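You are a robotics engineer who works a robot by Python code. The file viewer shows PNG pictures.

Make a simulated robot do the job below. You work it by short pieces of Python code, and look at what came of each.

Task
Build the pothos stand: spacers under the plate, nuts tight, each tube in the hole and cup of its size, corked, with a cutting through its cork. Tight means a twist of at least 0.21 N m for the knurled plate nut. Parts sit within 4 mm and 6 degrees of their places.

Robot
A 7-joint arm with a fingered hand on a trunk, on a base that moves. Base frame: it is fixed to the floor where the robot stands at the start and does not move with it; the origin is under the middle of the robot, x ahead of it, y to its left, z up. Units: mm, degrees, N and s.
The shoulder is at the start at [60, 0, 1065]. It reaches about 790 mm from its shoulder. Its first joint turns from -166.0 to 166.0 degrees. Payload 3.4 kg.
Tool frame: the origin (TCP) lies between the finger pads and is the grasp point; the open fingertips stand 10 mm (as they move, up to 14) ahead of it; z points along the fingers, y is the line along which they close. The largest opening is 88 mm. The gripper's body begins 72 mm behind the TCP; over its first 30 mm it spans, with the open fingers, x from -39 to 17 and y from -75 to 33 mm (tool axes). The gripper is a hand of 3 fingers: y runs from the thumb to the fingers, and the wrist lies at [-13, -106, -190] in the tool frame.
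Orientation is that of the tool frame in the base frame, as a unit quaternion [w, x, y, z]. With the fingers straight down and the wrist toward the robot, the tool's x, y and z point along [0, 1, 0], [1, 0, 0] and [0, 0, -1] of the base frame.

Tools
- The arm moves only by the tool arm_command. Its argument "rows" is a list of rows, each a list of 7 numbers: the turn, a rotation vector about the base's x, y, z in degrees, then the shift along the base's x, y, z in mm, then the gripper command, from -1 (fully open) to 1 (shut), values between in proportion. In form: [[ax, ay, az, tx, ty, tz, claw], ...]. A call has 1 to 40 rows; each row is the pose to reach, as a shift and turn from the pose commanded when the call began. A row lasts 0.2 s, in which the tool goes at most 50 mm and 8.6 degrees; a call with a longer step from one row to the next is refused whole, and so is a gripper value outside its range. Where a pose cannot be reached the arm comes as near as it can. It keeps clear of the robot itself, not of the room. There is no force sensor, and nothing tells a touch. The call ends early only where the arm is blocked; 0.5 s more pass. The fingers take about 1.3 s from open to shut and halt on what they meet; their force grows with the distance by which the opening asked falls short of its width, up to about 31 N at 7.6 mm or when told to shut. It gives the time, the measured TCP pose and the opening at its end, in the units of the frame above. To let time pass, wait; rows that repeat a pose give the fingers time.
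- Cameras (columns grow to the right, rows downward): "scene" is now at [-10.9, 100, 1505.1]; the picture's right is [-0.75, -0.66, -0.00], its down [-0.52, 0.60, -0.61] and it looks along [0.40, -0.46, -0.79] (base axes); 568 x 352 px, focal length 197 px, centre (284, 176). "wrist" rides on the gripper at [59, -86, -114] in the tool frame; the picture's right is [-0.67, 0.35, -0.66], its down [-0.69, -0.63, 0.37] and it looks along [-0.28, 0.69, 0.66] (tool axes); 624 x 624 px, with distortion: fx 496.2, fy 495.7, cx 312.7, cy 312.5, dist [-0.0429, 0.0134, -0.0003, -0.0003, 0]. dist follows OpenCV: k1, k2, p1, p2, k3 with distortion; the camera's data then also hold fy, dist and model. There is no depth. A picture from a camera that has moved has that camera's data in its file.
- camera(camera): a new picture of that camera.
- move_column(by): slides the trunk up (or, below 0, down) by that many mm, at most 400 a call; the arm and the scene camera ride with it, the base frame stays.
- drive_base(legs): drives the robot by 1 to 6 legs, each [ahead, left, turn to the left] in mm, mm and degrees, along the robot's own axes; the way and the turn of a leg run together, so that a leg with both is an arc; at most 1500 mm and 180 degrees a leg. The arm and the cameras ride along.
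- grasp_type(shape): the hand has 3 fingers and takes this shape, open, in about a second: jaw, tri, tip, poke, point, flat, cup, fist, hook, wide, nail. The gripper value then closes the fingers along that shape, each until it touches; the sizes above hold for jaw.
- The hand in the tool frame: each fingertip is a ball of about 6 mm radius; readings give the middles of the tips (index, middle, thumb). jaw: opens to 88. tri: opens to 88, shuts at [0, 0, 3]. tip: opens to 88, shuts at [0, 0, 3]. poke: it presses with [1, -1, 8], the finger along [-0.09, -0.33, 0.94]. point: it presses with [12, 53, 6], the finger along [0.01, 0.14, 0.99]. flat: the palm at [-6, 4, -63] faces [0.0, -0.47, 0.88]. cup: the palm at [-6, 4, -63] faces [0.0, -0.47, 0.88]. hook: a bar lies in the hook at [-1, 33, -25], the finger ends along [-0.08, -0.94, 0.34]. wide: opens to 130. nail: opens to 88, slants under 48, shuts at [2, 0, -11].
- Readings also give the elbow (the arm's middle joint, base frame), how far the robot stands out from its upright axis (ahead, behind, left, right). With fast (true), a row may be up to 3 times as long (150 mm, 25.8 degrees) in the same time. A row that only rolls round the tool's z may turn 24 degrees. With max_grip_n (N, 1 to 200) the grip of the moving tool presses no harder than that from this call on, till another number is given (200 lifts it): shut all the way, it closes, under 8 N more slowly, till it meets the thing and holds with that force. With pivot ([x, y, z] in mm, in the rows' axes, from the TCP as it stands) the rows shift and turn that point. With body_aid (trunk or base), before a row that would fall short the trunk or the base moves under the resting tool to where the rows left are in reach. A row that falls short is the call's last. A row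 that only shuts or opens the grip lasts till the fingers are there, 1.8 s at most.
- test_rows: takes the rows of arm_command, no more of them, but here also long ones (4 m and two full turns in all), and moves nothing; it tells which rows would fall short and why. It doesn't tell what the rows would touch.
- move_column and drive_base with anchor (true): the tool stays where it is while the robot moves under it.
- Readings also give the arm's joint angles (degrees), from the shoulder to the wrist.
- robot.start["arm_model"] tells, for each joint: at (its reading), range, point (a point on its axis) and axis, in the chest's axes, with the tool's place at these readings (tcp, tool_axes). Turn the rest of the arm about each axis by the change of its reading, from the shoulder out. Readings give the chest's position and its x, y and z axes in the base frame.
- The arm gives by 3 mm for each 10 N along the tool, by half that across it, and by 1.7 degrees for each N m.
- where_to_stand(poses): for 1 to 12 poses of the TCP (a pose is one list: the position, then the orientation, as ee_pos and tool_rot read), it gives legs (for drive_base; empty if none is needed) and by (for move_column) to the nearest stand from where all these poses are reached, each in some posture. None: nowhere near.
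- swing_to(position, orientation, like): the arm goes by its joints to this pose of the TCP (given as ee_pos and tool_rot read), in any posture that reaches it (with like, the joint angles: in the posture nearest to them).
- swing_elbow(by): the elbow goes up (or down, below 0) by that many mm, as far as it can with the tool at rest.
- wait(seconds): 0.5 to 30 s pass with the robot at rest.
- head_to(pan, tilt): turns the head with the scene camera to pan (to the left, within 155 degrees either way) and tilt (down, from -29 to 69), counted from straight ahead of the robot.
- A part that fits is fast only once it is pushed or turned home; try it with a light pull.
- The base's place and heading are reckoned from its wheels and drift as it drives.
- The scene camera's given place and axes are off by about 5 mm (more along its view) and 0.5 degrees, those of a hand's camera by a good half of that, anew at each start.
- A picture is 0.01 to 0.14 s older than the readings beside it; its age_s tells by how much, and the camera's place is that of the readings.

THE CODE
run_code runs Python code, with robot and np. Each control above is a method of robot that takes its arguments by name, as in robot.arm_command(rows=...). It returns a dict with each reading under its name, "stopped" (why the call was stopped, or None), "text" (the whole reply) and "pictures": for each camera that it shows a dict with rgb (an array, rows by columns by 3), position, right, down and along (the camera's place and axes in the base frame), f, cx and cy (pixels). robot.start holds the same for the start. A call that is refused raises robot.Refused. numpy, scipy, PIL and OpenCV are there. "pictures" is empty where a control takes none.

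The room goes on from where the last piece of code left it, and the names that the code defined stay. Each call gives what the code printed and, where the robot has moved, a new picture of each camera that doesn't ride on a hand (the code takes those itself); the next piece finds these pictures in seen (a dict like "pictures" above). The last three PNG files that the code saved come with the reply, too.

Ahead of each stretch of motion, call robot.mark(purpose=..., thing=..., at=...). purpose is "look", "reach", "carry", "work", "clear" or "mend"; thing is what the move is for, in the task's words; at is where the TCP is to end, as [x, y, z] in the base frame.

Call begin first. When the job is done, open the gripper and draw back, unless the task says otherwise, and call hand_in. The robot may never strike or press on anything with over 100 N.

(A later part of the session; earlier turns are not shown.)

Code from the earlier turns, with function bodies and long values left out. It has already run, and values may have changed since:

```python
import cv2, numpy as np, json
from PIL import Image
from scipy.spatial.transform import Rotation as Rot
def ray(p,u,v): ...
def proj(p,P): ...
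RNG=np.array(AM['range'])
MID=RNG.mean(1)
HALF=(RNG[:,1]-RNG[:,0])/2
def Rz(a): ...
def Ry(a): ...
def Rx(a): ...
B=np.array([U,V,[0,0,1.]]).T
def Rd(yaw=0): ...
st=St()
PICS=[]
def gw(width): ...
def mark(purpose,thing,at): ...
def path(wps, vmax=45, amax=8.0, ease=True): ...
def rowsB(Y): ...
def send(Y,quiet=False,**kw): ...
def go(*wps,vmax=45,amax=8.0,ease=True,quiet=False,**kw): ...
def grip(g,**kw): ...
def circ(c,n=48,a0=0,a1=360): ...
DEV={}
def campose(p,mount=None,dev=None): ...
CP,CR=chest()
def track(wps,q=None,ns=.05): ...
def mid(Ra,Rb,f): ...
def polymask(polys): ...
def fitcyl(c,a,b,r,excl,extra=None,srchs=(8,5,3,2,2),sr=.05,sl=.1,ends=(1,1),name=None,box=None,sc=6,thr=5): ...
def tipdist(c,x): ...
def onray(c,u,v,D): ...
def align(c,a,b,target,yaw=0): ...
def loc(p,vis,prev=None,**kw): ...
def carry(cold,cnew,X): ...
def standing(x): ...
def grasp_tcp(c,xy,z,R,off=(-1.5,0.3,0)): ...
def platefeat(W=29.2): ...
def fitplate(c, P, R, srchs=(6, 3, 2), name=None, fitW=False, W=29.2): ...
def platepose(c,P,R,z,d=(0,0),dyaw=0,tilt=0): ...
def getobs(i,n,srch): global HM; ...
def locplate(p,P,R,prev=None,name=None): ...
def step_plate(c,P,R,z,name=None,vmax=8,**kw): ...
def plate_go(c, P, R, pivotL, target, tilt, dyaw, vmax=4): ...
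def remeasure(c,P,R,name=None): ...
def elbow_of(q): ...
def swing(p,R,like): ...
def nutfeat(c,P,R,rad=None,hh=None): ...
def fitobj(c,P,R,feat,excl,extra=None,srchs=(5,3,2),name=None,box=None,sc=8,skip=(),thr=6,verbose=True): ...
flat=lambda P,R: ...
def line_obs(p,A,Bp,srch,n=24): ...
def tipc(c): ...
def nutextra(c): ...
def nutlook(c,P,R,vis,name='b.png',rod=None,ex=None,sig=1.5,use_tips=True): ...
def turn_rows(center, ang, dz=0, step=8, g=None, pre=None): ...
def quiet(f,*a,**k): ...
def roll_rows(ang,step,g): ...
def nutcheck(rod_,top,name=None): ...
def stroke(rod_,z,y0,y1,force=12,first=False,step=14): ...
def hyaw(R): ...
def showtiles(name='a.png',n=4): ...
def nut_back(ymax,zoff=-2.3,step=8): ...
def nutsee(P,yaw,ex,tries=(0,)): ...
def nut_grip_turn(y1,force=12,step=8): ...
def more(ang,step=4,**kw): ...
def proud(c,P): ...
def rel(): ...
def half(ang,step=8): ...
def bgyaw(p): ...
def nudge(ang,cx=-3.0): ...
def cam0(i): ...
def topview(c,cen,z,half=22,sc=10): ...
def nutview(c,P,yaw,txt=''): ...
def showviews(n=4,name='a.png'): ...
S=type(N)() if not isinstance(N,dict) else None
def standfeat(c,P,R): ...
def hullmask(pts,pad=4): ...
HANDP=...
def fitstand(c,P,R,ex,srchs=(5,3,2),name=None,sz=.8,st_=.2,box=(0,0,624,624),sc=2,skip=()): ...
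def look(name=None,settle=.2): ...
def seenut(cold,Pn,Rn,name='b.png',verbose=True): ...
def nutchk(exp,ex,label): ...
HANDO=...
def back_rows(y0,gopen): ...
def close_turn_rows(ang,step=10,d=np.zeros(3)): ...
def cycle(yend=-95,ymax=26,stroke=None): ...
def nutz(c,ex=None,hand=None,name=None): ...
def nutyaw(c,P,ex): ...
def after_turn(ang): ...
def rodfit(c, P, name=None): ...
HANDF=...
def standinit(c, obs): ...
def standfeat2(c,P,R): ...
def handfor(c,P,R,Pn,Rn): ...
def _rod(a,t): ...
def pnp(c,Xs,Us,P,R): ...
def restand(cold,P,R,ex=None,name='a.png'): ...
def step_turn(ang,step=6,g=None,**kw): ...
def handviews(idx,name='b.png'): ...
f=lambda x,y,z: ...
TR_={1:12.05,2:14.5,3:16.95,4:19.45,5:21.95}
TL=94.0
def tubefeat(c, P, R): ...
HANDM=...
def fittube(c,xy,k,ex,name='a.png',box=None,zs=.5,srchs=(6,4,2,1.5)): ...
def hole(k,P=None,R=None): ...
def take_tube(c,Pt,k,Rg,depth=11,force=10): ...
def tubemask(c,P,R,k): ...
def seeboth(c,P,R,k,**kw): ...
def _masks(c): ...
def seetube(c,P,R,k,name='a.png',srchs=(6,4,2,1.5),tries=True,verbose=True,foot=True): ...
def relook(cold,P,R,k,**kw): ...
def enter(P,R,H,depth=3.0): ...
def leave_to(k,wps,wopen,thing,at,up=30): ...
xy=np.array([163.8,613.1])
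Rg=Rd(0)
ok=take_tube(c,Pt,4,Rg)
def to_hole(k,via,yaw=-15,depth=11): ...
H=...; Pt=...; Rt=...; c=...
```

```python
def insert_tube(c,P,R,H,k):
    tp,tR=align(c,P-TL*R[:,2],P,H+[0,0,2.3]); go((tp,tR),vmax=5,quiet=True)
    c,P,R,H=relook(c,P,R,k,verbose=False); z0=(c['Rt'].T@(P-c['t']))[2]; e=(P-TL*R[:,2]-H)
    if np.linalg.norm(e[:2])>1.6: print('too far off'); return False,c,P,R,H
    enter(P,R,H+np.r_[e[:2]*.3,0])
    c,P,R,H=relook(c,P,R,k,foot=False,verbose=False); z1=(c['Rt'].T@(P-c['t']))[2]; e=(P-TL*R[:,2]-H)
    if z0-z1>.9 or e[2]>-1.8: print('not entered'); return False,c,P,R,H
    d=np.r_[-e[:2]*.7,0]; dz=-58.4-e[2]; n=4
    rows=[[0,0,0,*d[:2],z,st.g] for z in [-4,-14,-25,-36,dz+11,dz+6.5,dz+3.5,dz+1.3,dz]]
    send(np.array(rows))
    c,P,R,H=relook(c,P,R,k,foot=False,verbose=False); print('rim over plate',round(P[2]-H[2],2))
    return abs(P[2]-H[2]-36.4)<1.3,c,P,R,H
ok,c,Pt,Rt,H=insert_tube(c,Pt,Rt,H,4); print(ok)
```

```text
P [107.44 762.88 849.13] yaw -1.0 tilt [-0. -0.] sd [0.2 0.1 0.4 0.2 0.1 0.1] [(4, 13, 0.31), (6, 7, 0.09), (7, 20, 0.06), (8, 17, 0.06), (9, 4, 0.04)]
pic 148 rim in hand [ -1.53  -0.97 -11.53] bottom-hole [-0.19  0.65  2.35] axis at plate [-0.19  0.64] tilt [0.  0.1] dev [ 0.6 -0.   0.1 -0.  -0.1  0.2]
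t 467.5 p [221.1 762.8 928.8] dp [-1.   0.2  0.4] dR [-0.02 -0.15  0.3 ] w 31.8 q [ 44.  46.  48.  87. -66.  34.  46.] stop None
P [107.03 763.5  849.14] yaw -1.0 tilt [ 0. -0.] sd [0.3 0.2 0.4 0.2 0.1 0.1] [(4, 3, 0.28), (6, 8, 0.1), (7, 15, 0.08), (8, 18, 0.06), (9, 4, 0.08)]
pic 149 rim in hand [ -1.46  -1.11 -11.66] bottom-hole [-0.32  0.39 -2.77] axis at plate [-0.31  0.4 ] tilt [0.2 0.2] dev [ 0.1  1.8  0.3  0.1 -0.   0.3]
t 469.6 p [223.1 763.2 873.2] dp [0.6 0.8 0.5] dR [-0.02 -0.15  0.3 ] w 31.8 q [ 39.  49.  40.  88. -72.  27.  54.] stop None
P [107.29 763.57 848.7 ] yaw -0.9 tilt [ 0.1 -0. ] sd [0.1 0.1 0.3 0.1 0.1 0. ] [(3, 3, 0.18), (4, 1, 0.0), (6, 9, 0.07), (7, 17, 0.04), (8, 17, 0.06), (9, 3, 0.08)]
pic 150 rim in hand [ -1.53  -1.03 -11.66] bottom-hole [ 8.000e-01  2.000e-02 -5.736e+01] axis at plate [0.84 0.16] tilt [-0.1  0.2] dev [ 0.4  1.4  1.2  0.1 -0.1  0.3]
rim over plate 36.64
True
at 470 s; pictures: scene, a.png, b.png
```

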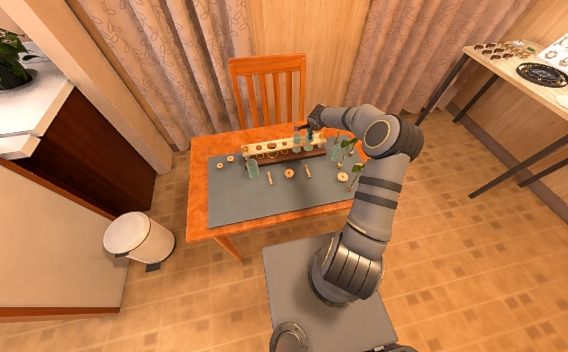

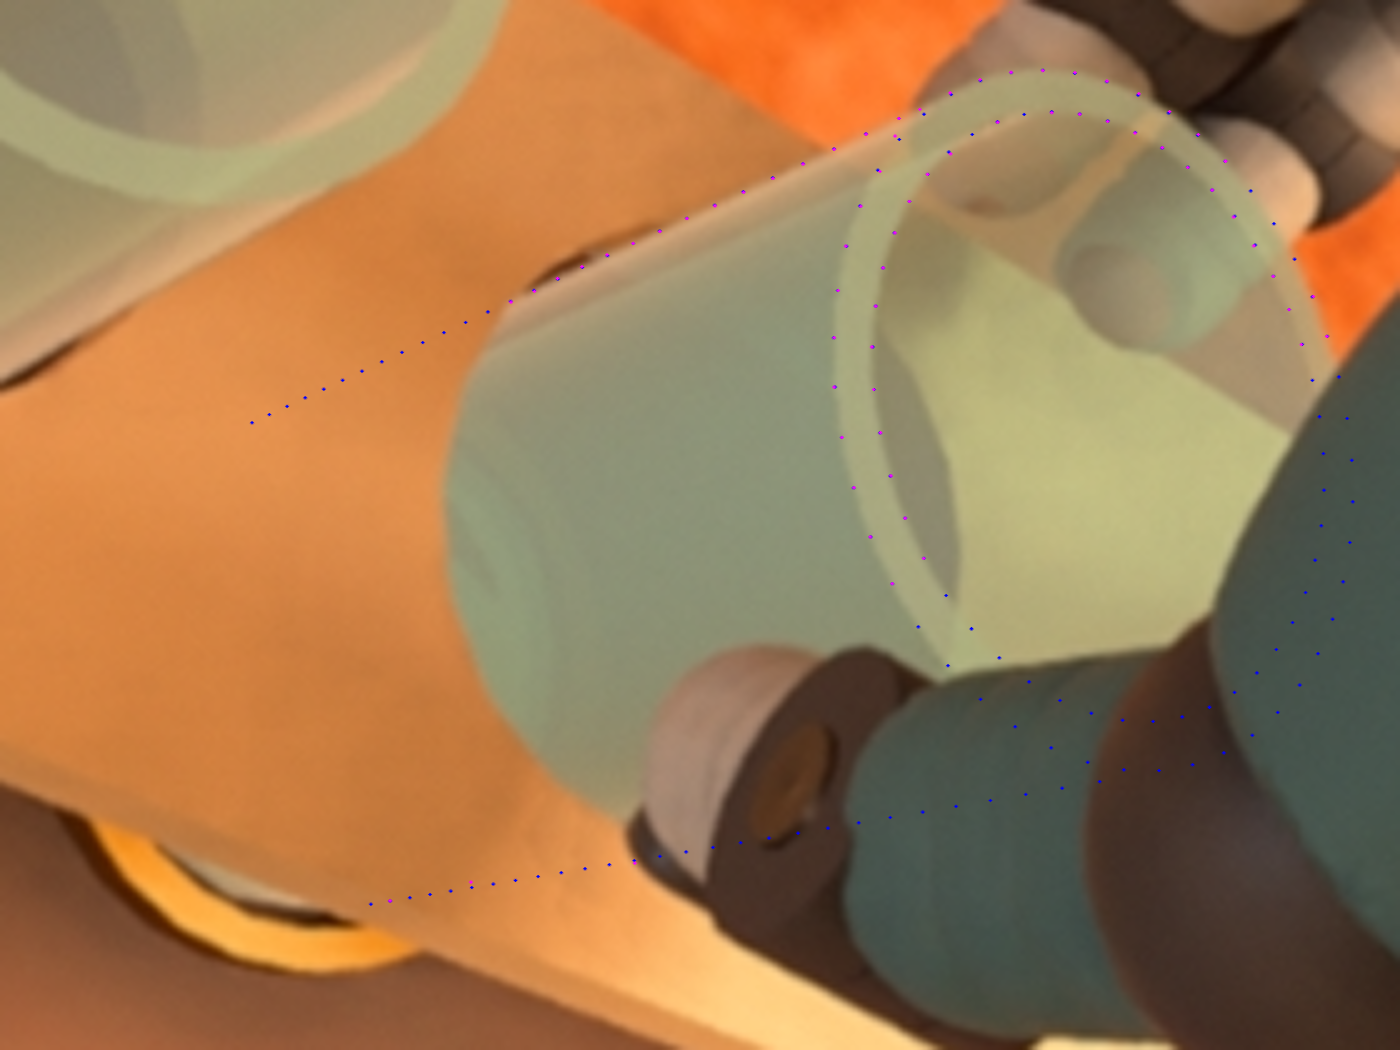

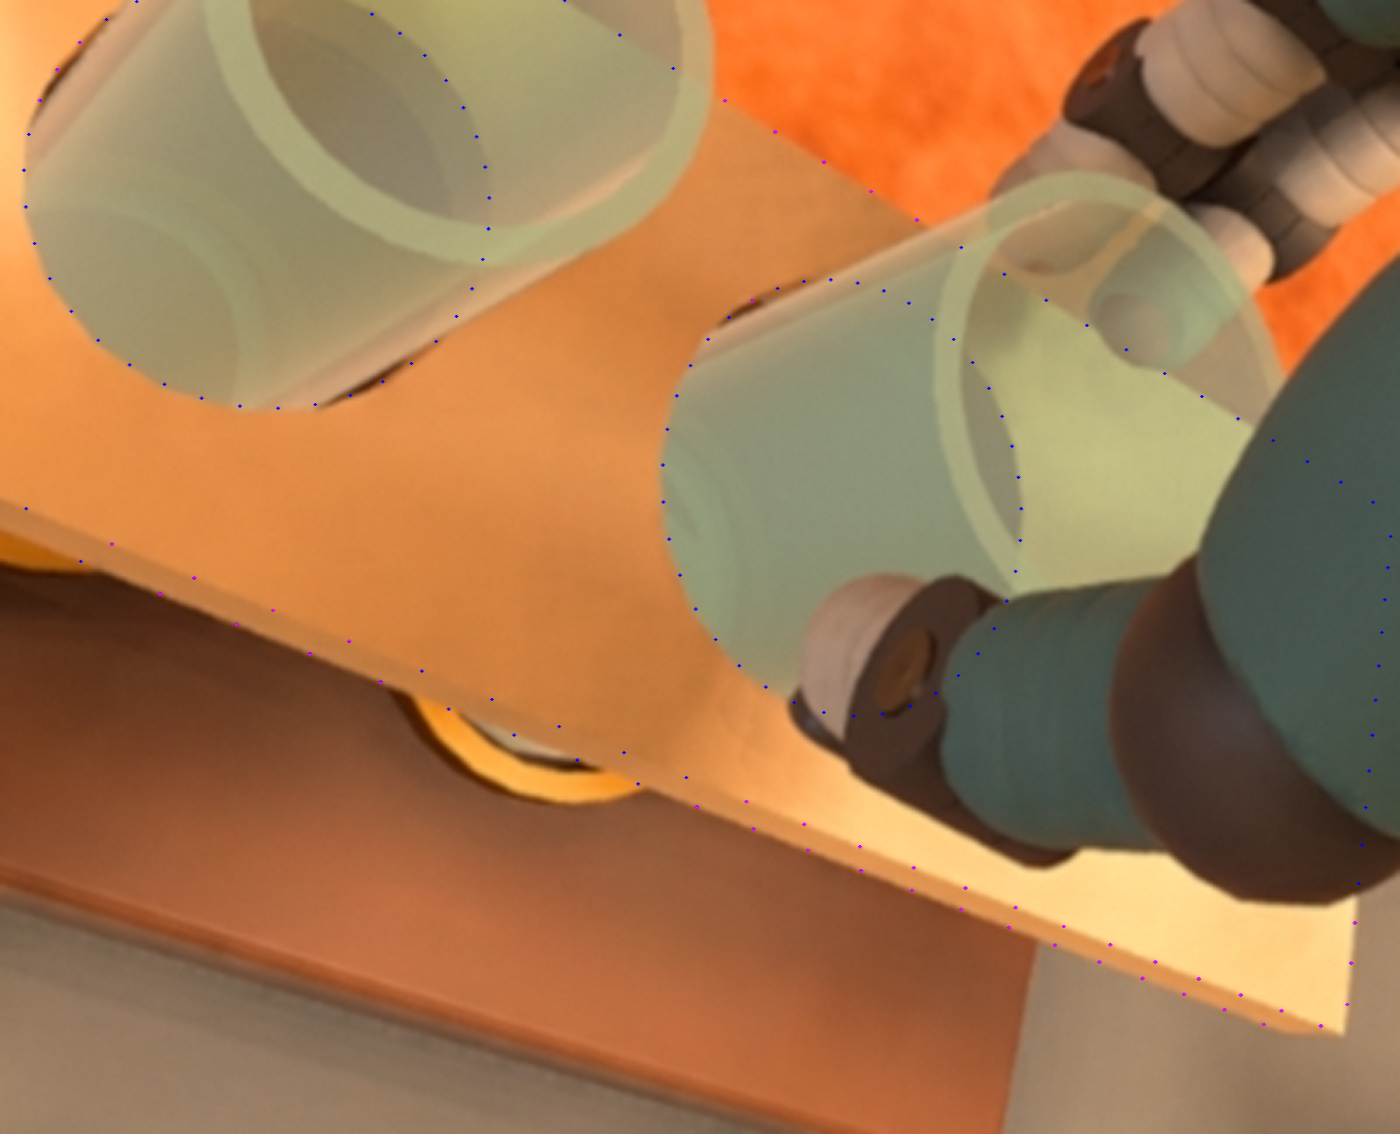

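```python
HB={1:(335.2,513.6),2:(415.7,561.8),3:(335.9,631.8),4:(416.8,692.1),5:(377.3,781.7)}
HT={1:(332,510),2:(417,563),3:(338,629),4:(415,693),5:(380,781)}
HMASK=polymask([HANDF,HANDP,HANDO])
def anycam(i): return campose(PICS[i]) if i in DEV and i<88 else cam0(i)
CAMS={}
for i in range(len(PICS)):
    try: CAMS[i]=anycam(i)
    except Exception as e: pass
def sideview(c,k,sc=3):
    us=np.arange(-55,55,1/sc); zs=np.arange(1000,870,-1/sc); U,Z=np.meshgrid(HT[k][0]+us,zs)
    q=proj(c,np.c_[U.ravel(),np.full(U.size,HT[k][1]),Z.ravel()]).reshape(*U.shape,2).astype(np.float32)
    im=cv2.remap(c['rgb'],q[...,0],q[...,1],cv2.INTER_CUBIC).copy()
    for z in range(880,1000,20): cv2.line(im,(0,(1000-z)*sc),(8,(1000-z)*sc),(0,255,255),1); cv2.putText(im,str(z),(10,(1000-z)*sc+4),0,.4,(0,255,255),1)
    for u in range(-40,41,20): cv2.line(im,((u+55)*sc,0),((u+55)*sc,10),(0,255,255),1)
    return im
ims=[]
for k in range(1,6):
    G=np.array([[HT[k][0]+a,HT[k][1],z] for a in(-35,-15,15,35) for z in (915,940,965)]); sc_=[]
    for i,c_ in CAMS.items():
        d=G-c_['position']; ang=(d@c_['along'])/np.linalg.norm(d,axis=1)
        if ang.min()<.65: continue
        q=proj(c_,G); ins=(q.min(1)>0)&(q.max(1)<623); qi=np.clip(q.astype(int),0,623); vis=(ins&(HMASK[qi[:,1],qi[:,0]]==0)).mean()
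        dd=d.mean(0); sc_.append((vis**3*abs(dd[1])/np.linalg.norm(dd)/np.linalg.norm(dd)**.5,i,vis))
    sc_.sort(reverse=True); print(k,[(i,round(v,2)) for _,i,v in sc_[:3]])
    col=[]
    for _,i,v in (sc_+sc_)[:2]:
        im=sideview(CAMS[i],k); cv2.putText(im,'h%d pic %d'%(k,i),(60,380),0,.6,(255,255,255),2); col.append(im)
    ims.append(np.vstack(col))
Image.fromarray(np.hstack(ims)).save('a.png')
```

```text
1 [(0, np.float64(1.0)), (1, np.float64(0.83)), (14, np.float64(0.0))]
2 [(0, np.float64(1.0)), (1, np.float64(0.33)), (109, np.float64(0.0))]
3 [(0, np.float64(1.0)), (1, np.float64(1.0)), (2, np.float64(0.67))]
4 [(0, np.float64(1.0)), (106, np.float64(0.58)), (105, np.float64(0.58))]
5 [(0, np.float64(1.0)), (94, np.float64(0.83)), (96, np.float64(0.83))]
at 470 s; pictures: a.png
```

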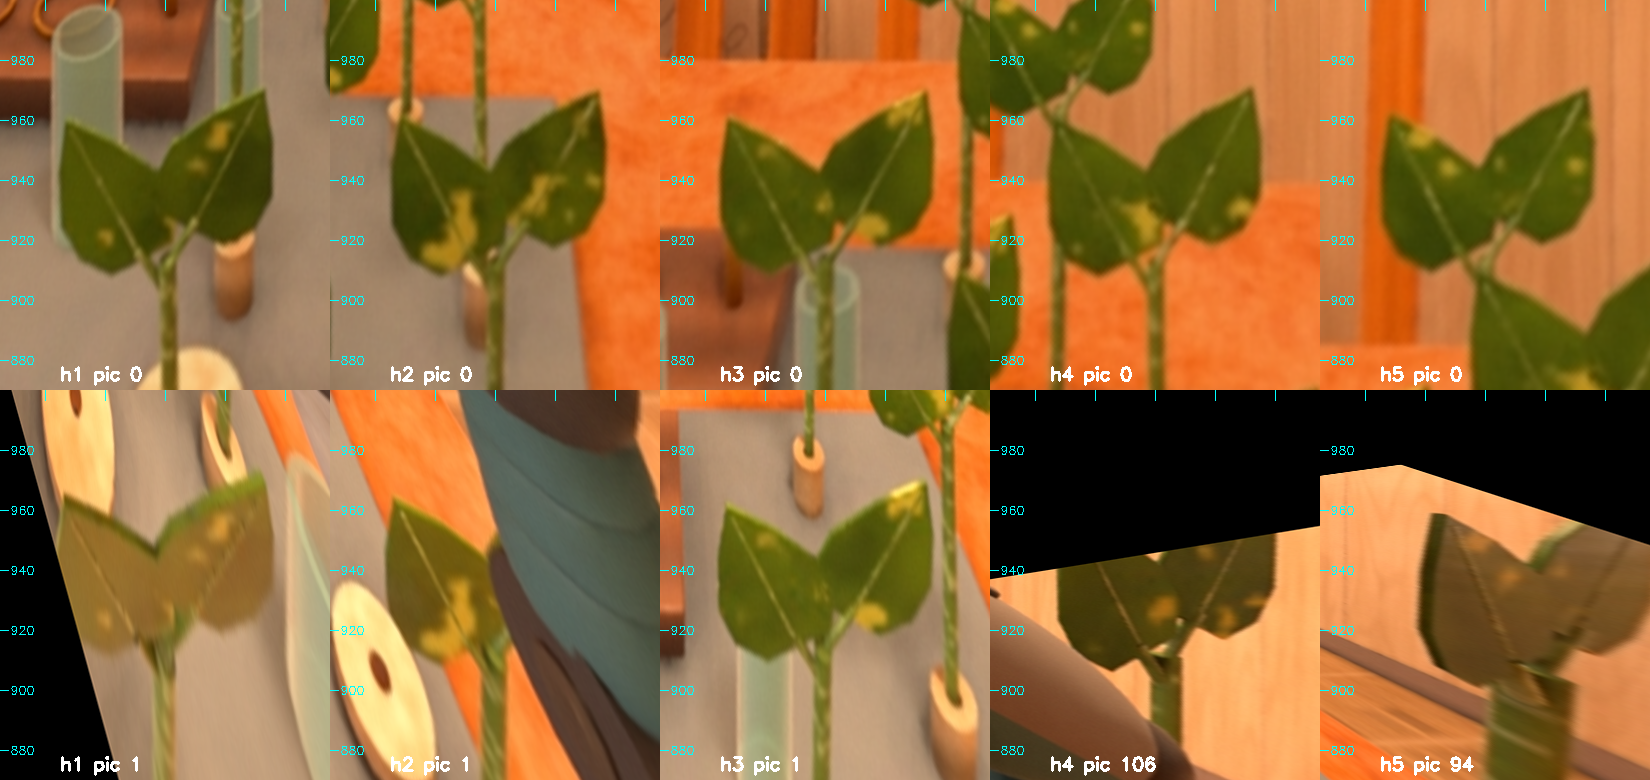

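```python
def toolpt(px,x):
    c_=CAMS[90]; o,d=ray(c_,px[0]/2,px[1]/2); o=c_['Rt'].T@(o-c_['t']); d=c_['Rt'].T@d; return (o+d*(x-o[0])/d[0]).round(0)
for W_,a,b,t,t2,k2 in [(18,(618,672),(718,582),(535,940),(690,985),(930,490)),(40,(648,620),(742,545),(510,1000),(700,1020),(930,490)),(64,(660,590),(748,532),(488,1058),(700,1040),(930,490)),(85,(668,585),(742,548),(468,1080),(700,1000),(930,490))]:
    print(W_,'index distal',toolpt(a,11.5),'middle',toolpt(b,12),'knuckle',toolpt(k2,10),'thumb distal',toolpt(t,7),'second',toolpt(t2,7),'base',toolpt((1075,770),10))
```

```text
18 index distal [12. 21. -7.] middle [ 12.  33. -24.] knuckle [ 10.  31. -60.] thumb distal [  7. -25. -13.] second [  7. -36. -43.] base [ 10. -25. -81.]
40 index distal [12. 34. -8.] middle [ 12.  41. -26.] knuckle [ 10.  31. -60.] thumb distal [  7. -33. -14.] second [  7. -39. -46.] base [ 10. -25. -81.]
64 index distal [12. 43. -6.] middle [ 12.  45. -26.] knuckle [ 10.  31. -60.] thumb distal [  7. -41. -15.] second [  7. -41. -47.] base [ 10. -25. -81.]
85 index distal [12. 43. -8.] middle [ 12.  40. -26.] knuckle [ 10.  31. -60.] thumb distal [  7. -43. -13.] second [  7. -37. -45.] base [ 10. -25. -81.]
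at 470 s; pictures: none, as the robot has not moved
```

```python
from matplotlib.path import Path as _MP
LEAF=np.array([(-33,48),(-36,18),(-30,3),(-19,-3),(-2,1),(5,11),(19,6),(30,12),(37,28),(33,58),(-2,31)],float)
_g=np.array([(a,b) for a in np.arange(-36,38,4.) for b in np.arange(-4,60,4.)]); LEAFP=np.vstack([_g[_MP(LEAF).contains_points(_g)]]+[np.linspace(LEAF[i],LEAF[(i+1)%len(LEAF)],6) for i in range(len(LEAF))])
def cutpts(foot,top,yaw=0):
    foot=np.array(foot,float); top=np.array(top,float); S_=np.linspace(foot,top,40)
    L=top+np.c_[LEAFP[:,0],0*LEAFP[:,0],LEAFP[:,1]]@Rz(yaw).T
    return np.vstack([np.c_[S_,np.full(40,3.)],np.c_[L,np.full(len(L),1.5)]])
def cylpts(xy,r,z0,z1,top=True):
    n=max(8,int(r*1.3)); out=[np.c_[circ([xy[0],xy[1],z,r],n),np.zeros(n)] for z in np.linspace(z0,z1,max(2,int((z1-z0)/6)+1))]
    if top: out.append(np.c_[circ([xy[0],xy[1],z1,r*.55],8),np.zeros(8)])
    return np.vstack(out)
def boxpts(P,R,hx,hy,z0,z1,s=7):
    xs=np.linspace(-hx,hx,int(2*hx/s)+2); ys=np.linspace(-hy,hy,int(2*hy/s)+2)
    X=[(x,y,z1) for x in xs for y in ys]+[(x,y,z0) for x in xs for y in (-hy,hy)]
    return np.c_[P+np.array(X)@R.T,np.zeros(len(X))]
CK={'A':(-196.9,759.9),'B':(-146,788),'C':(102,645.7),'D':(325.7,572.8),'E':(420.2,610)}; CKR={'A':15,'B':18,'C':23,'D':25,'E':20}
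TUB={1:(329.6,684.3),2:(428.4,528.1),5:(-50.2,679.7)}
OB={}
for k in HB: OB['cut%d'%k]=cutpts([*HB[k],770],[*HT[k],912]); OB['hold%d'%k]=cylpts(HB[k],10,763,793)
for k,v in TUB.items(): OB['t%d'%k]=cylpts(v,TR_[k],763,857.2,False)
for k in (3,4): OB['t%d'%k]=cylpts(hole(k),TR_[k],848,885,False)
for k,v in CK.items(): OB['c'+k]=cylpts(v,CKR[k],770,783.5)
OB['plate']=boxpts(S.P,S.R,190,29,-8,0); OB['base']=boxpts(S.P,S.R,194,46,-80,-57.8,10)
for sg in (-1,1): OB['nut%d'%sg]=cylpts(S.P+S.R@[sg*174.65,0,0],14,851,864)
OB['stickL']=boxpts(np.array([14.5,646,774]),np.eye(3),5,35,-10,0); OB['stickR']=boxpts(np.array([188,646,774]),np.eye(3),5,35,-10,0)
def handcaps(W):
    Ws=[0,18,40,64,88]; yd=np.interp(W,Ws,[13,21,33,43,53]); ym=np.interp(W,Ws,[27,33,40,46,54]); td=np.interp(W,Ws,[-17,-25,-33,-41,-48]); t2=np.interp(W,Ws,[-33,-36,-39,-42,-44]); C=[]
    for x in (5,-9): C+=[((x,W/2+6.5,3),(x,yd,-8),7),((x,yd,-8),(x,ym,-26),8),((x,ym,-26),(x*1.4,25,-62),10)]
    C+=[((0,-W/2-6.5,2),(0,td,-14),8),((0,td,-14),(0,t2,-45),11),((0,t2,-45),(0,-25,-81),19)]
    C+=[((-11,0,-108),(-11,-40,-112),36),((-11,-40,-112),(-13,-106,-190),45),((59,-86,-114),(10,-70,-135),16)]
    return [(np.array(a,float),np.array(b,float),r) for a,b,r in C]
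def handdist(X,W,parts=False):
    D=[]
    for a,b,r in handcaps(W):
        d=b-a; t=np.clip((X-a)@d/(d@d),0,1); D.append(np.linalg.norm(X-a-t[:,None]*d,axis=1)-r)
    q=np.abs(X-[-11,-21,-87])-[28,54,15]; D.append(np.linalg.norm(np.maximum(q,0),axis=1)+np.minimum(q.max(1),0))
    D=np.array(D); return D if parts else D.min(0)
PARTS=['itip','imid','iprox','mtip','mmid','mprox','ttip','tmid','tbase','palm','wrist','camera','body']
def clear(p,R,W,skip=(),detail=False):
    best=(1e9,None,None)
    for n,X in OB.items():
        if n in skip: continue
        Y=(X[:,:3]-p)@R; m=np.linalg.norm(Y-[0,-40,-90],axis=1)<215
        if not m.any(): continue
        D=handdist(Y[m],W,True)-X[m,3]; d=D.min()
        if d<best[0]: best=(d,n,PARTS[np.unravel_index(D.argmin(),D.shape)[0]])
    for j,(a,b,r) in enumerate(handcaps(W)):
        d=min((p+R@a)[2],(p+R@b)[2])-r-763.3
        if j not in (0,3,6) and 'mat' not in skip and d<best[0]: best=(d,'mat',PARTS[j])
    return (round(best[0],1),best[1],best[2]) if detail else best[0]
def Rl(yaw,lx=0,ly=0):
    # hand down at yaw, then leaned about its own x (lx) and y (ly)
    return Rd(yaw)@Rx(lx)@Ry(ly)
def search(p,W,skip,yaws,lxs,lys,lift=(0,20,40,70,100),n=8,pen=.35):
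    out=[]
    for y in yaws:
        for lx in lxs:
            for ly in lys:
                R=Rl(y,lx,ly); ds=[clear(p+[0,0,h],R,W,skip,True) for h in lift]; d=min(ds,key=lambda a:a[0]); out.append((min(d[0],28)-pen*np.hypot(lx*1.5,ly),y,lx,ly,d,(R@[-13,-106,-190]).round(0)))
    out.sort(key=lambda a:-a[0])
    for o in out[:n]: print(round(o[0],1),o[1:])
search(np.array([*TUB[1],846.]),50,('t1',),range(-110,-49,10),(0,),(-20,-10,0,10,20))
print()
search(np.array([*TUB[2],846.]),52,('t2',),range(-90,100,15),(-15,0,15),(-30,-15,0,15,30),lift=(0,25,60,100),n=12)
```

```text
Traceback (most recent call last):
  File "code169", line 1, in <module>
    from matplotlib.path import Path as _MP
ModuleNotFoundError: No module named 'matplotlib'
at 470 s; pictures: none, as the robot has not moved
```

```python
LEAF=np.array([(-33,48),(-36,18),(-30,3),(-19,-3),(-2,1),(5,11),(19,6),(30,12),(37,28),(33,58),(-2,31)],float)
_g=np.array([(a,b) for a in np.arange(-36,38,4.) for b in np.arange(-4,60,4.) if cv2.pointPolygonTest(LEAF.astype(np.float32),(float(a),float(b)),False)>=0]); LEAFP=np.vstack([_g]+[np.linspace(LEAF[i],LEAF[(i+1)%len(LEAF)],6) for i in range(len(LEAF))])
def cutpts(foot,top,yaw=0):
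    foot=np.array(foot,float); top=np.array(top,float); S_=np.linspace(foot,top,40)
    L=top+np.c_[LEAFP[:,0],0*LEAFP[:,0],LEAFP[:,1]]@Rz(yaw).T
    return np.vstack([np.c_[S_,np.full(40,3.)],np.c_[L,np.full(len(L),1.5)]])
def cylpts(xy,r,z0,z1,top=True):
    n=max(8,int(r*1.3)); out=[np.c_[circ([xy[0],xy[1],z,r],n),np.zeros(n)] for z in np.linspace(z0,z1,max(2,int((z1-z0)/6)+1))]
    if top: out.append(np.c_[circ([xy[0],xy[1],z1,r*.55],8),np.zeros(8)])
    return np.vstack(out)
def boxpts(P,R,hx,hy,z0,z1,s=7):
    xs=np.linspace(-hx,hx,int(2*hx/s)+2); ys=np.linspace(-hy,hy,int(2*hy/s)+2)
    X=[(x,y,z1) for x in xs for y in ys]+[(x,y,z0) for x in xs for y in (-hy,hy)]
    return np.c_[P+np.array(X)@R.T,np.zeros(len(X))]
CK={'A':(-196.9,759.9),'B':(-146,788),'C':(102,645.7),'D':(325.7,572.8),'E':(420.2,610)}; CKR={'A':15,'B':18,'C':23,'D':25,'E':20}
TUB={1:(329.6,684.3),2:(428.4,528.1),5:(-50.2,679.7)}
OB={}
for k in HB: OB['cut%d'%k]=cutpts([*HB[k],770],[*HT[k],912]); OB['hold%d'%k]=cylpts(HB[k],10,763,793)
for k,v in TUB.items(): OB['t%d'%k]=cylpts(v,TR_[k],763,857.2,False)
for k in (3,4): OB['t%d'%k]=cylpts(hole(k),TR_[k],848,885,False)
for k,v in CK.items(): OB['c'+k]=cylpts(v,CKR[k],770,783.5)
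OB['plate']=boxpts(S.P,S.R,190,29,-8,0); OB['base']=boxpts(S.P,S.R,194,46,-80,-57.8,10)
for sg in (-1,1): OB['nut%d'%sg]=cylpts(S.P+S.R@[sg*174.65,0,0],14,851,864)
OB['stickL']=boxpts(np.array([14.5,646,774]),np.eye(3),5,35,-10,0); OB['stickR']=boxpts(np.array([188,646,774]),np.eye(3),5,35,-10,0)
def handcaps(W):
    Ws=[0,18,40,64,88]; yd=np.interp(W,Ws,[13,21,33,43,53]); ym=np.interp(W,Ws,[27,33,40,46,54]); td=np.interp(W,Ws,[-17,-25,-33,-41,-48]); t2=np.interp(W,Ws,[-33,-36,-39,-42,-44]); C=[]
    for x in (5,-9): C+=[((x,W/2+6.5,3),(x,yd,-8),7),((x,yd,-8),(x,ym,-26),8),((x,ym,-26),(x*1.4,25,-62),10)]
    C+=[((0,-W/2-6.5,2),(0,td,-14),8),((0,td,-14),(0,t2,-45),11),((0,t2,-45),(0,-25,-81),19)]
    C+=[((-11,0,-108),(-11,-40,-112),36),((-11,-40,-112),(-13,-106,-190),45),((59,-86,-114),(10,-70,-135),16)]
    return [(np.array(a,float),np.array(b,float),r) for a,b,r in C]
def handdist(X,W,parts=False):
    D=[]
    for a,b,r in handcaps(W):
        d=b-a; t=np.clip((X-a)@d/(d@d),0,1); D.append(np.linalg.norm(X-a-t[:,None]*d,axis=1)-r)
    q=np.abs(X-[-11,-21,-87])-[28,54,15]; D.append(np.linalg.norm(np.maximum(q,0),axis=1)+np.minimum(q.max(1),0))
    D=np.array(D); return D if parts else D.min(0)
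PARTS=['itip','imid','iprox','mtip','mmid','mprox','ttip','tmid','tbase','palm','wrist','camera','body']
def clear(p,R,W,skip=(),detail=False):
    best=(1e9,None,None)
    for n,X in OB.items():
        if n in skip: continue
        Y=(X[:,:3]-p)@R; m=np.linalg.norm(Y-[0,-40,-90],axis=1)<215
        if not m.any(): continue
        D=handdist(Y[m],W,True)-X[m,3]; d=D.min()
        if d<best[0]: best=(d,n,PARTS[np.unravel_index(D.argmin(),D.shape)[0]])
    for j,(a,b,r) in enumerate(handcaps(W)):
        d=min((p+R@a)[2],(p+R@b)[2])-r-763.3
        if j not in (0,1,3,4,6,7) and 'mat' not in skip and d<best[0]: best=(d,'mat',PARTS[j])
    return (round(float(best[0]),1),best[1],best[2]) if detail else best[0]
def Rl(yaw,lx=0,ly=0):
    # hand down at yaw, then leaned about its own x (lx) and y (ly)
    return Rd(yaw)@Rx(lx)@Ry(ly)
def search(p,W,skip,yaws,lxs,lys,lift=(0,20,40,70,100),n=8,pen=.35):
    out=[]
    for y in yaws:
        for lx in lxs:
            for ly in lys:
                R=Rl(y,lx,ly); ds=[clear(p+[0,0,h],R,W,skip,True) for h in lift]; d=min(ds,key=lambda a:a[0]); out.append((min(d[0],28)-pen*np.hypot(lx*1.5,ly),y,lx,ly,d,(R@[-13,-106,-190]).round(0)))
    out.sort(key=lambda a:-a[0])
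    for o in out[:n]: print(round(o[0],1),o[1:])
search(np.array([*TUB[1],846.]),50,('t1',),range(-110,-49,10),(0,),(-20,-10,0,10,20))
print()
search(np.array([*TUB[2],846.]),52,('t2',),range(-90,100,15),(-15,0,15),(-30,-15,0,15,30),lift=(0,25,60,100),n=12)
```

```text
6.0 (-110, 0, 0, (6.0, 'cut3', 'body'), array([-104.,   24.,  190.]))
2.6 (-50, 0, -20, (9.6, 'cut3', 'wrist'), array([-115.,  -28.,  183.]))
2.2 (-100, 0, 0, (2.2, 'cut4', 'iprox'), array([-107.,    6.,  190.]))
0.2 (-110, 0, -10, (3.7, 'cut4', 'iprox'), array([-93.,  55., 189.]))
-1.1 (-60, 0, -20, (5.9, 'cut4', 'mmid'), array([-118.,   -7.,  183.]))
-2.6 (-90, 0, 0, (-2.6, 'cut4', 'iprox'), array([-106.,  -13.,  190.]))
-4.9 (-60, 0, -10, (-1.4, 'cut3', 'wrist'), array([-102.,  -36.,  189.]))
-5.1 (-100, 0, -10, (-1.6, 'cut4', 'iprox'), array([-101.,   38.,  189.]))

3.9 (90, -15, -15, (13.4, 'cut1', 'iprox'), array([151., -37., 153.]))
3.4 (90, 0, -15, (8.6, 'cut1', 'iprox'), array([106., -37., 187.]))
1.3 (75, 0, -15, (6.6, 'cut2', 'body'), array([ 93., -63., 187.]))
-0.3 (75, -15, -15, (9.2, 'cut2', 'mtip'), array([136., -74., 153.]))
-1.3 (90, -15, -30, (11.8, 'cut1', 'iprox'), array([147., -84., 138.]))
-1.7 (-75, 15, 15, (7.8, 'cut1', 'body'), array([-38., -74., 201.]))
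-2.3 (90, 0, -30, (8.2, 'cut1', 'iprox'), array([106., -84., 171.]))
-2.9 (-75, 15, 30, (10.2, 'cut1', 'camera'), array([ -32., -119.,  180.]))
-3.5 (75, 0, -30, (7.0, 'cut1', 'iprox'), array([  81., -108.,  171.]))
-3.7 (75, -15, -30, (9.4, 'cut2', 'mtip'), array([ 120., -119.,  138.]))
-4.0 (-60, 15, 15, (5.5, 'cut2', 'itip'), array([-17., -81., 201.]))
-5.0 (60, 0, -15, (0.3, 'cut2', 'mprox'), array([ 73., -85., 187.]))
at 470 s; pictures: none, as the robot has not moved
```

```python
search(np.array([*TUB[1],846.]),46,('t1',),range(-130,-49,10),(-10,0,10),(-20,-10,0,10),lift=(0,12,25))
print()
search(np.array([*TUB[2],846.]),50,('t2',),range(-90,100,15),(-30,-15,0,15,30),(-30,-15,0,15,30),lift=(0,12,25),n=14)
```

```text
7.8 (-60, -10, -20, (16.5, 'cut4', 'mprox'), array([-144.,  -22.,  162.]))
7.4 (-100, 0, 0, (7.4, 'cut3', 'palm'), array([-107.,    6.,  190.]))
7.1 (-120, -10, -10, (13.4, 'cut4', 'iprox'), array([-109.,   86.,  168.]))
6.8 (-60, 0, -20, (13.8, 'cut4', 'body'), array([-118.,   -7.,  183.]))
6.2 (-110, -10, -10, (12.5, 'cut4', 'iprox'), array([-122.,   66.,  168.]))
6.0 (-110, 0, 0, (6.0, 'cut3', 'body'), array([-104.,   24.,  190.]))
6.0 (-90, 0, -10, (9.5, 'cut4', 'iprox'), array([-106.,   20.,  189.]))
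5.9 (-130, -10, 0, (11.2, 'cut3', 'body'), array([-114.,   78.,  169.]))

11.3 (90, 0, -30, (21.8, 'cut2', 'mtip'), array([106., -84., 171.]))
10.0 (-60, -15, 30, (23.1, 'cut2', 'iprox'), array([ -71., -164.,  125.]))
9.1 (-75, 30, 30, (32.6, 'cut1', 'tbase'), array([  15., -106.,  190.]))
8.8 (-45, 0, 30, (19.3, 'cut2', 'iprox'), array([   0., -150.,  158.]))
7.9 (-90, 30, 15, (24.5, 'cut2', 'tbase'), array([ -2., -62., 209.]))
7.9 (90, -15, -30, (21.0, 'cut2', 'mtip'), array([147., -84., 138.]))
7.5 (-45, 15, 30, (20.6, 'cut2', 'itip'), array([  32., -119.,  180.]))
7.3 (-90, 30, 30, (26.2, 'cut2', 'ttip'), array([ -13., -106.,  190.]))
7.3 (-60, 30, 30, (26.2, 'cut2', 'itip'), array([ 42., -98., 190.]))
5.5 (-75, 30, 15, (22.1, 'cut2', 'wrist'), array([ 14., -60., 209.]))
4.9 (90, -15, -15, (14.4, 'cut2', 'body'), array([151., -37., 153.]))
4.1 (90, 0, -15, (9.3, 'cut2', 'wrist'), array([106., -37., 187.]))
3.6 (-60, 15, 30, (16.7, 'cut1', 'camera'), array([  -0., -123.,  180.]))
3.4 (-60, 0, 30, (13.9, 'cut1', 'camera'), array([ -39., -145.,  158.]))
at 470 s; pictures: none, as the robot has not moved
```

```python
print([j['range'] for j in robot.start['arm_model']['joints']] if 'joints' in robot.start['arm_model'] else robot.start['arm_model'])
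print(CP,CR)
def reach(p,R):
    x,y,z,w_=Rot.from_matrix(B@R).as_quat()
    r=robot.where_to_stand(poses=[[*map(float,B@np.array(p,float)),float(w_),float(x),float(y),float(z)]]); return r['text']
for n,p_,o in [('t1',[*TUB[1],846],(-60,-10,-20)),('t1',[*TUB[1],846],(-60,0,-20)),('t1',[*TUB[1],846],(-110,-10,-10)),('t2',[*TUB[2],846],(90,0,-30)),('t2',[*TUB[2],846],(-45,0,30)),('cE',[*CK['E'],781],(90,0,0)),('cD',[*CK['D'],781],(-90,0,0))]:
    R=Rl(*o); T_=track([(st.p+[0,0,60],st.R),(np.array(p_)+[0,0,80],R),(np.array(p_),R)]); print(n,o,T_[-1].round(0),'max err',T_[:,7:].max().round(1),reach(p_,R)[:150])
```

```text
{'at': [-8.3, -23.25, -84.73, 94.47, 13.12, 79.33, -79.22], 'range': [[-164.0, 164.0], [-84.0, 118.0], [-147.0, 147.0], [2.0, 147.0], [-164.0, 164.0], [-115.0, 115.0], [-172.0, 172.0]], 'point': [[61.0, 0.0, -153.2], [61.2, 0.0, 0.3], [30.7, -4.5, 72.1], [-32.5, -48.2, 240.9], [-19.7, -148.7, 268.8], [34.6, -352.7, 261.3], [76.7, -352.9, 205.3]], 'axis': [[-0.0011, 0.0, -1.0], [-0.1444, 0.9895, 0.0002], [-0.3896, -0.057, 0.9192], [0.8925, 0.223, 0.3921], [0.257, -0.9658, -0.0357], [0.785, 0.187, 0.5906], [0.6015, -0.0021, -0.7989]], 'slides': [False, False, False, False, False, False, False], 'tcp': [140.5, -340.5, 71.4], 'tool_axes': [[0.0012, 1.0, -0.0017], [1.0, -0.0012, -0.0004], [-0.0004, -0.0017, -1.0]]}
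[ 118.69150026  147.15851238 1064.4       ] [[ 1.67353317e-02 -9.99881257e-01 -7.77068042e-04]
 [ 9.99881257e-01  1.67353317e-02 -2.14861022e-04]
 [ 2.00000000e-04 -8.00000000e-04  1.00000000e+00]]
t1 (-60, -10, -20) [ 164.  118.  -47.    2.  -76.   58. -172. 1573.] max err 1734.1 legs: []
by: 0.0
t1 (-60, 0, -20) [  13.  118.  -55.   44. -158.  114.   49.   16.] max err 115.6 legs: [[75.0, 0.0, 0.0]]
by: 0.0
t1 (-110, -10, -10) [  -2.  118.  -45.   49. -125.  102.   11.    9.] max err 114.9 legs: [[150.0, 0.0, 0.0]]
by: 0.0
t2 (90, 0, -30) [  22.  118. -121.   26.   -0.  109.  172.  489.] max err 488.8 legs: [[0.0, -75.0, 0.0]]
by: 0.0
t2 (-45, 0, 30) [ 30. 118. -77.  18. -98. 115.  88. 185.] max err 184.6 legs: []
by: 0.0
cE (90, 0, 0) [  17.  118. -102.   26.  -30.  110.  172.  499.] max err 498.7 legs: [[150.0, -75.0, 0.0]]
by: 0.0
cD (-90, 0, 0) [   9.  118.  -38.   42. -134.  115.   33.  138.] max err 138.3 legs: []
by: 0.0
at 470 s; pictures: scene
```

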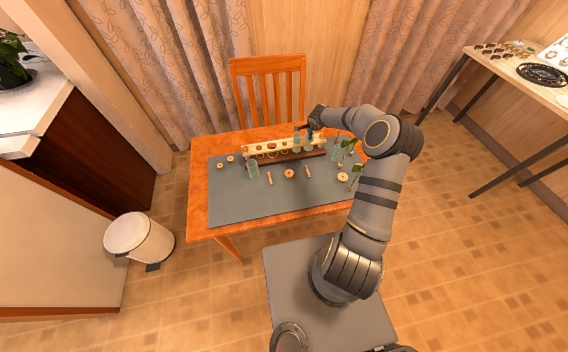

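```python
AM=robot.start['arm_model']; _ta=np.array(AM['tool_axes']).T; _u,_,_v=np.linalg.svd(_ta)
_K=dict(PT=np.array(AM['point']),AX=np.array(AM['axis'])/np.linalg.norm(AM['axis'],axis=1)[:,None],q0=np.array(AM['at']),TCP0=np.array(AM['tcp']),R0=_u@_v)
def _rod(a,t):
    K=np.array([[0,-a[2],a[1]],[a[2],0,-a[0]],[-a[1],a[0],0]]); return np.eye(3)+np.sin(t)*K+(1-np.cos(t))*K@K
def fk(q,full=False,K=_K):
    R=np.eye(3);t=np.zeros(3);P=[];A=[]
    for i in range(7):
        P.append(R@K['PT'][i]+t);A.append(R@K['AX'][i])
        Ri=_rod(K['AX'][i],np.radians(q[i]-K['q0'][i])); t=t+R@(K['PT'][i]-Ri@K['PT'][i]); R=R@Ri
    if full: return R@K['TCP0']+t,R@K['R0'],np.array(P),np.array(A)
    return R@K['TCP0']+t,R@K['R0']
t_,R_=fk(np.array(st.r['joint angles'])); print(CP+CR@t_,st.p,np.degrees(Rot.from_matrix(CR@R_@st.R.T).as_rotvec()).round(1),RNG.tolist(),MID,HALF)
def longtest(*wps):
    rows=[[*np.degrees(Rot.from_matrix(w_[1]@st.R.T).as_rotvec()),*(np.array(w_[0])-st.p),st.g] for w_ in wps]
    return robot.test_rows(rows=rowsB(np.array(rows)))['text'].split('fingertips')[0].strip()
for n,p_,o in [('t1',[*TUB[1],846],(-60,-10,-20)),('t1',[*TUB[1],846],(-60,0,-20)),('t1',[*TUB[1],846],(-110,-10,-10)),('t1',[*TUB[1],846],(-100,0,-5)),('t2',[*TUB[2],846],(90,0,-30)),('t2',[*TUB[2],846],(-45,0,30)),('cE',[*CK['E'],781],(90,0,0)),('cD',[*CK['D'],781],(-90,0,0))]:
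    R=Rl(*o); w_=[(st.p+[0,0,60],st.R),(np.array(p_)+[0,0,80],R),(np.array(p_),R)]; T_=track(w_); print(n,o,T_[-1].round(0),'max err',T_[:,7:].max().round(1),longtest(*w_)[:330])
```

```text
[223.06931009 763.31642676 873.90442259] [222.41728928 762.36687893 872.74685032] [-0.1 -0.2  0.2] [[-164.0, 164.0], [-84.0, 118.0], [-147.0, 147.0], [2.0, 147.0], [-164.0, 164.0], [-115.0, 115.0], [-172.0, 172.0]] [ 0.  17.   0.  74.5  0.   0.   0. ] [164.  101.  147.   72.5 164.  115.  172. ]
t1 (-60, -10, -20) [ 21.  51.  19.  87. -83.  61. 100.   0.] max err 0.0 every row is in reach
t1 (-60, 0, -20) [ 26.  52.  23.  81. -73.  60.  85.   0.] max err 0.0 every row is in reach
t1 (-110, -10, -10) [ 13.  70.  12.  47. -54.  90. 113.   0.] max err 0.0 every row is in reach
t1 (-100, 0, -5) [ 22.  57.  19.  69. -57.  72. 113.   0.] max err 0.0 every row is in reach
t2 (90, 0, -30) [ 104.   91.   83.   81.  -43.   78. -132.    0.] max err 0.0 every row is in reach
t2 (-45, 0, 30) [112.  57.  59. 117. -50.   4.  24.   0.] max err 0.0 every row is in reach
cE (90, 0, 0) [  45.   99.   72.    2.  -45.  106. -132.   16.] max err 15.7 would fall short: row 2, 3 (row 2: the arm is stretched; short by 7.0 mm and 2.0 degrees; no clear posture reaches the last pose from here; it does with the base 100.0 mm ahead and 0.0 to the left; it does with the tool turned by [-14.0, -6.0, 0.0] degrees about the base axes; with body_aid the robot looks for a place from which
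cD (-90, 0, 0) [ 29.  43.  16. 112. -80.  46. 140.   0.] max err 0.0 every row is in reach
at 470 s; pictures: scene
```

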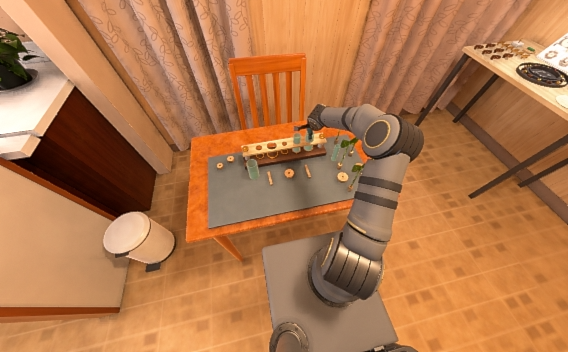

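```python
def pathclear(wps,skip=(),held=None,p0=None,R0=None,verbose=True):
    sv=(st.p,st.R)
    if p0 is not None: st.p,st.R=np.array(p0,float),R0
    Y=path(wps,vmax=9,amax=3,ease=False); pp,RR=st.p,st.R; st.p,st.R=sv; out=[]; outh=[]
    for y in Y:
        p=pp+y[3:6]; R=Rot.from_rotvec(np.radians(y[:3])).as_matrix()@RR; W=(1-y[6])*44
        if held is not None: W=held.get('W',W)
        out.append((*clear(p,R,W,skip,True),p.round(0).tolist()))
        if held is not None:
            Xh=p+held['X'][:,:3]@R.T; b=(1e9,None)
            for n,X in OB.items():
                if n in skip: continue
                if (np.abs(X[:,:3].mean(0)-p)[:2]>330).any(): continue
                d=(cdist(Xh,X[:,:3])-held['X'][:,3:]-X[:,3]).min()
                if d<b[0]: b=(round(float(d),1),n,p.round(0).tolist())
            outh.append(b)
    m=min(out,key=lambda a:a[0])
    if verbose: print('hand',m,'| held',min(outh,key=lambda a:a[0]) if outh else None)
    return min(m[0],min([o[0] for o in outh]+[1e9]))
from scipy.spatial.distance import cdist
def heldtube(k,Rg,depth=11):
    X=np.vstack([circ([0,0,z,TR_[k]],14) for z in np.linspace(depth,depth-TL,10)]); return dict(X=np.c_[X@Rg,np.zeros(len(X))],W=2*TR_[k]-7)
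for o in [(-60,0,-20),(-60,-5,-20),(-55,-5,-22),(-65,-5,-17),(-60,-5,-25),(-55,0,-25)]:
    print(o,[clear(np.array([*TUB[1],z]),Rl(*o),48,('t1',),True) for z in (846,860,875)])
Rg=Rl(-58,-4,-22)
w1=[(st.p+[0,0,26],st.R,gw(54)),((262,725,902),mid(st.R,Rg,.7),gw(50)),((305,693,885),Rg),((TUB[1][0]-1,TUB[1][1],874),Rg,gw(48))]
pathclear(w1,skip=('t4',)); pathclear(w1[1:],p0=w1[0][0],R0=st.R)
pg=np.array([*TUB[1],846.]); Rh=Rl(-20,-4,-22); H=hole(1)
w2=[(pg+[-3,0,14],Rg),(pg+[-60,-8,35],Rg),((190,690,925),Rz(20)@Rg),((H[0]+14,H[1]-30,956),Rh),((H[0],H[1],941),Rh)]
pathclear(w2,skip=('t1',),held=heldtube(1,Rg),p0=pg,R0=Rg); print(clear(np.r_[H[:2],873],Rh,42,(),True))
```

```text
(-60, 0, -20) [(13.8, 'cut4', 'body'), (14.8, 'cut4', 'body'), (14.6, 'cut4', 'mprox')]
(-60, -5, -20) [(16.5, 'cut3', 'wrist'), (17.3, 'cut3', 'wrist'), (14.4, 'cut4', 'mprox')]
(-55, -5, -22) [(15.9, 'cut3', 'wrist'), (16.6, 'cut3', 'wrist'), (18.1, 'cut4', 'mprox')]
(-65, -5, -17) [(15.2, 'cut3', 'wrist'), (15.9, 'cut3', 'wrist'), (10.9, 'cut4', 'mprox')]
(-60, -5, -25) [(23.1, 'cut4', 'body'), (23.6, 'cut4', 'mprox'), (16.4, 'cut4', 'mprox')]
(-55, 0, -25) [(19.1, 'cut4', 'body'), (20.2, 'cut4', 'body'), (19.9, 'cut4', 'mprox')]
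hand (15.0, 't1', 'ttip', [329.0, 684.0, 874.0]) | held None
hand (4.2, 't4', 'itip', [224.0, 760.0, 899.0]) | held None
hand (19.8, 'cut3', 'wrist', [328.0, 684.0, 855.0]) | held (9.8, 'plate', [108.0, 763.0, 941.0])
(13.2, 'plate', 'ttip')
at 470 s; pictures: none, as the robot has not moved
```

```python
Rg=Rl(-58,-4,-24)
mark('clear','tube 4',st.p+[0,0,30]); grip(gw(54),quiet=True); S.placed[4]=True
mark('reach','tube 1',[*TUB[1],846])
w1=[(st.p+[0,0,30],st.R,gw(54)),((262,725,907),mid(st.R,Rg,.7),gw(50)),((305,693,888),Rg),((TUB[1][0]-1,TUB[1][1],876),Rg,gw(48))]
go(*w1,vmax=30)
c=look('w.png'); Pt,Rt=fittube(c,TUB[1],1,[HANDM,HANDO],zs=1)
```

```text
t 473.5 p [329.  682.6 875.9] dp [ 0.4 -1.7 -0.1] dR [-0.02 -0.13  0.01] w 48.2 q [ 26.  50.  25.  83. -77.  66.  85.] stop None
P [330.92 686.15 857.52] yaw -0.0 tilt [-0.1 -0.6] sd [0.3 0.1 0.3 0.1 0.1 0.6] [(0, 13, 0.55), (1, 10, 0.53), (2, 35, 0.35), (3, 24, 0.19)]
at 473 s; pictures: scene, w.png, a.png
```

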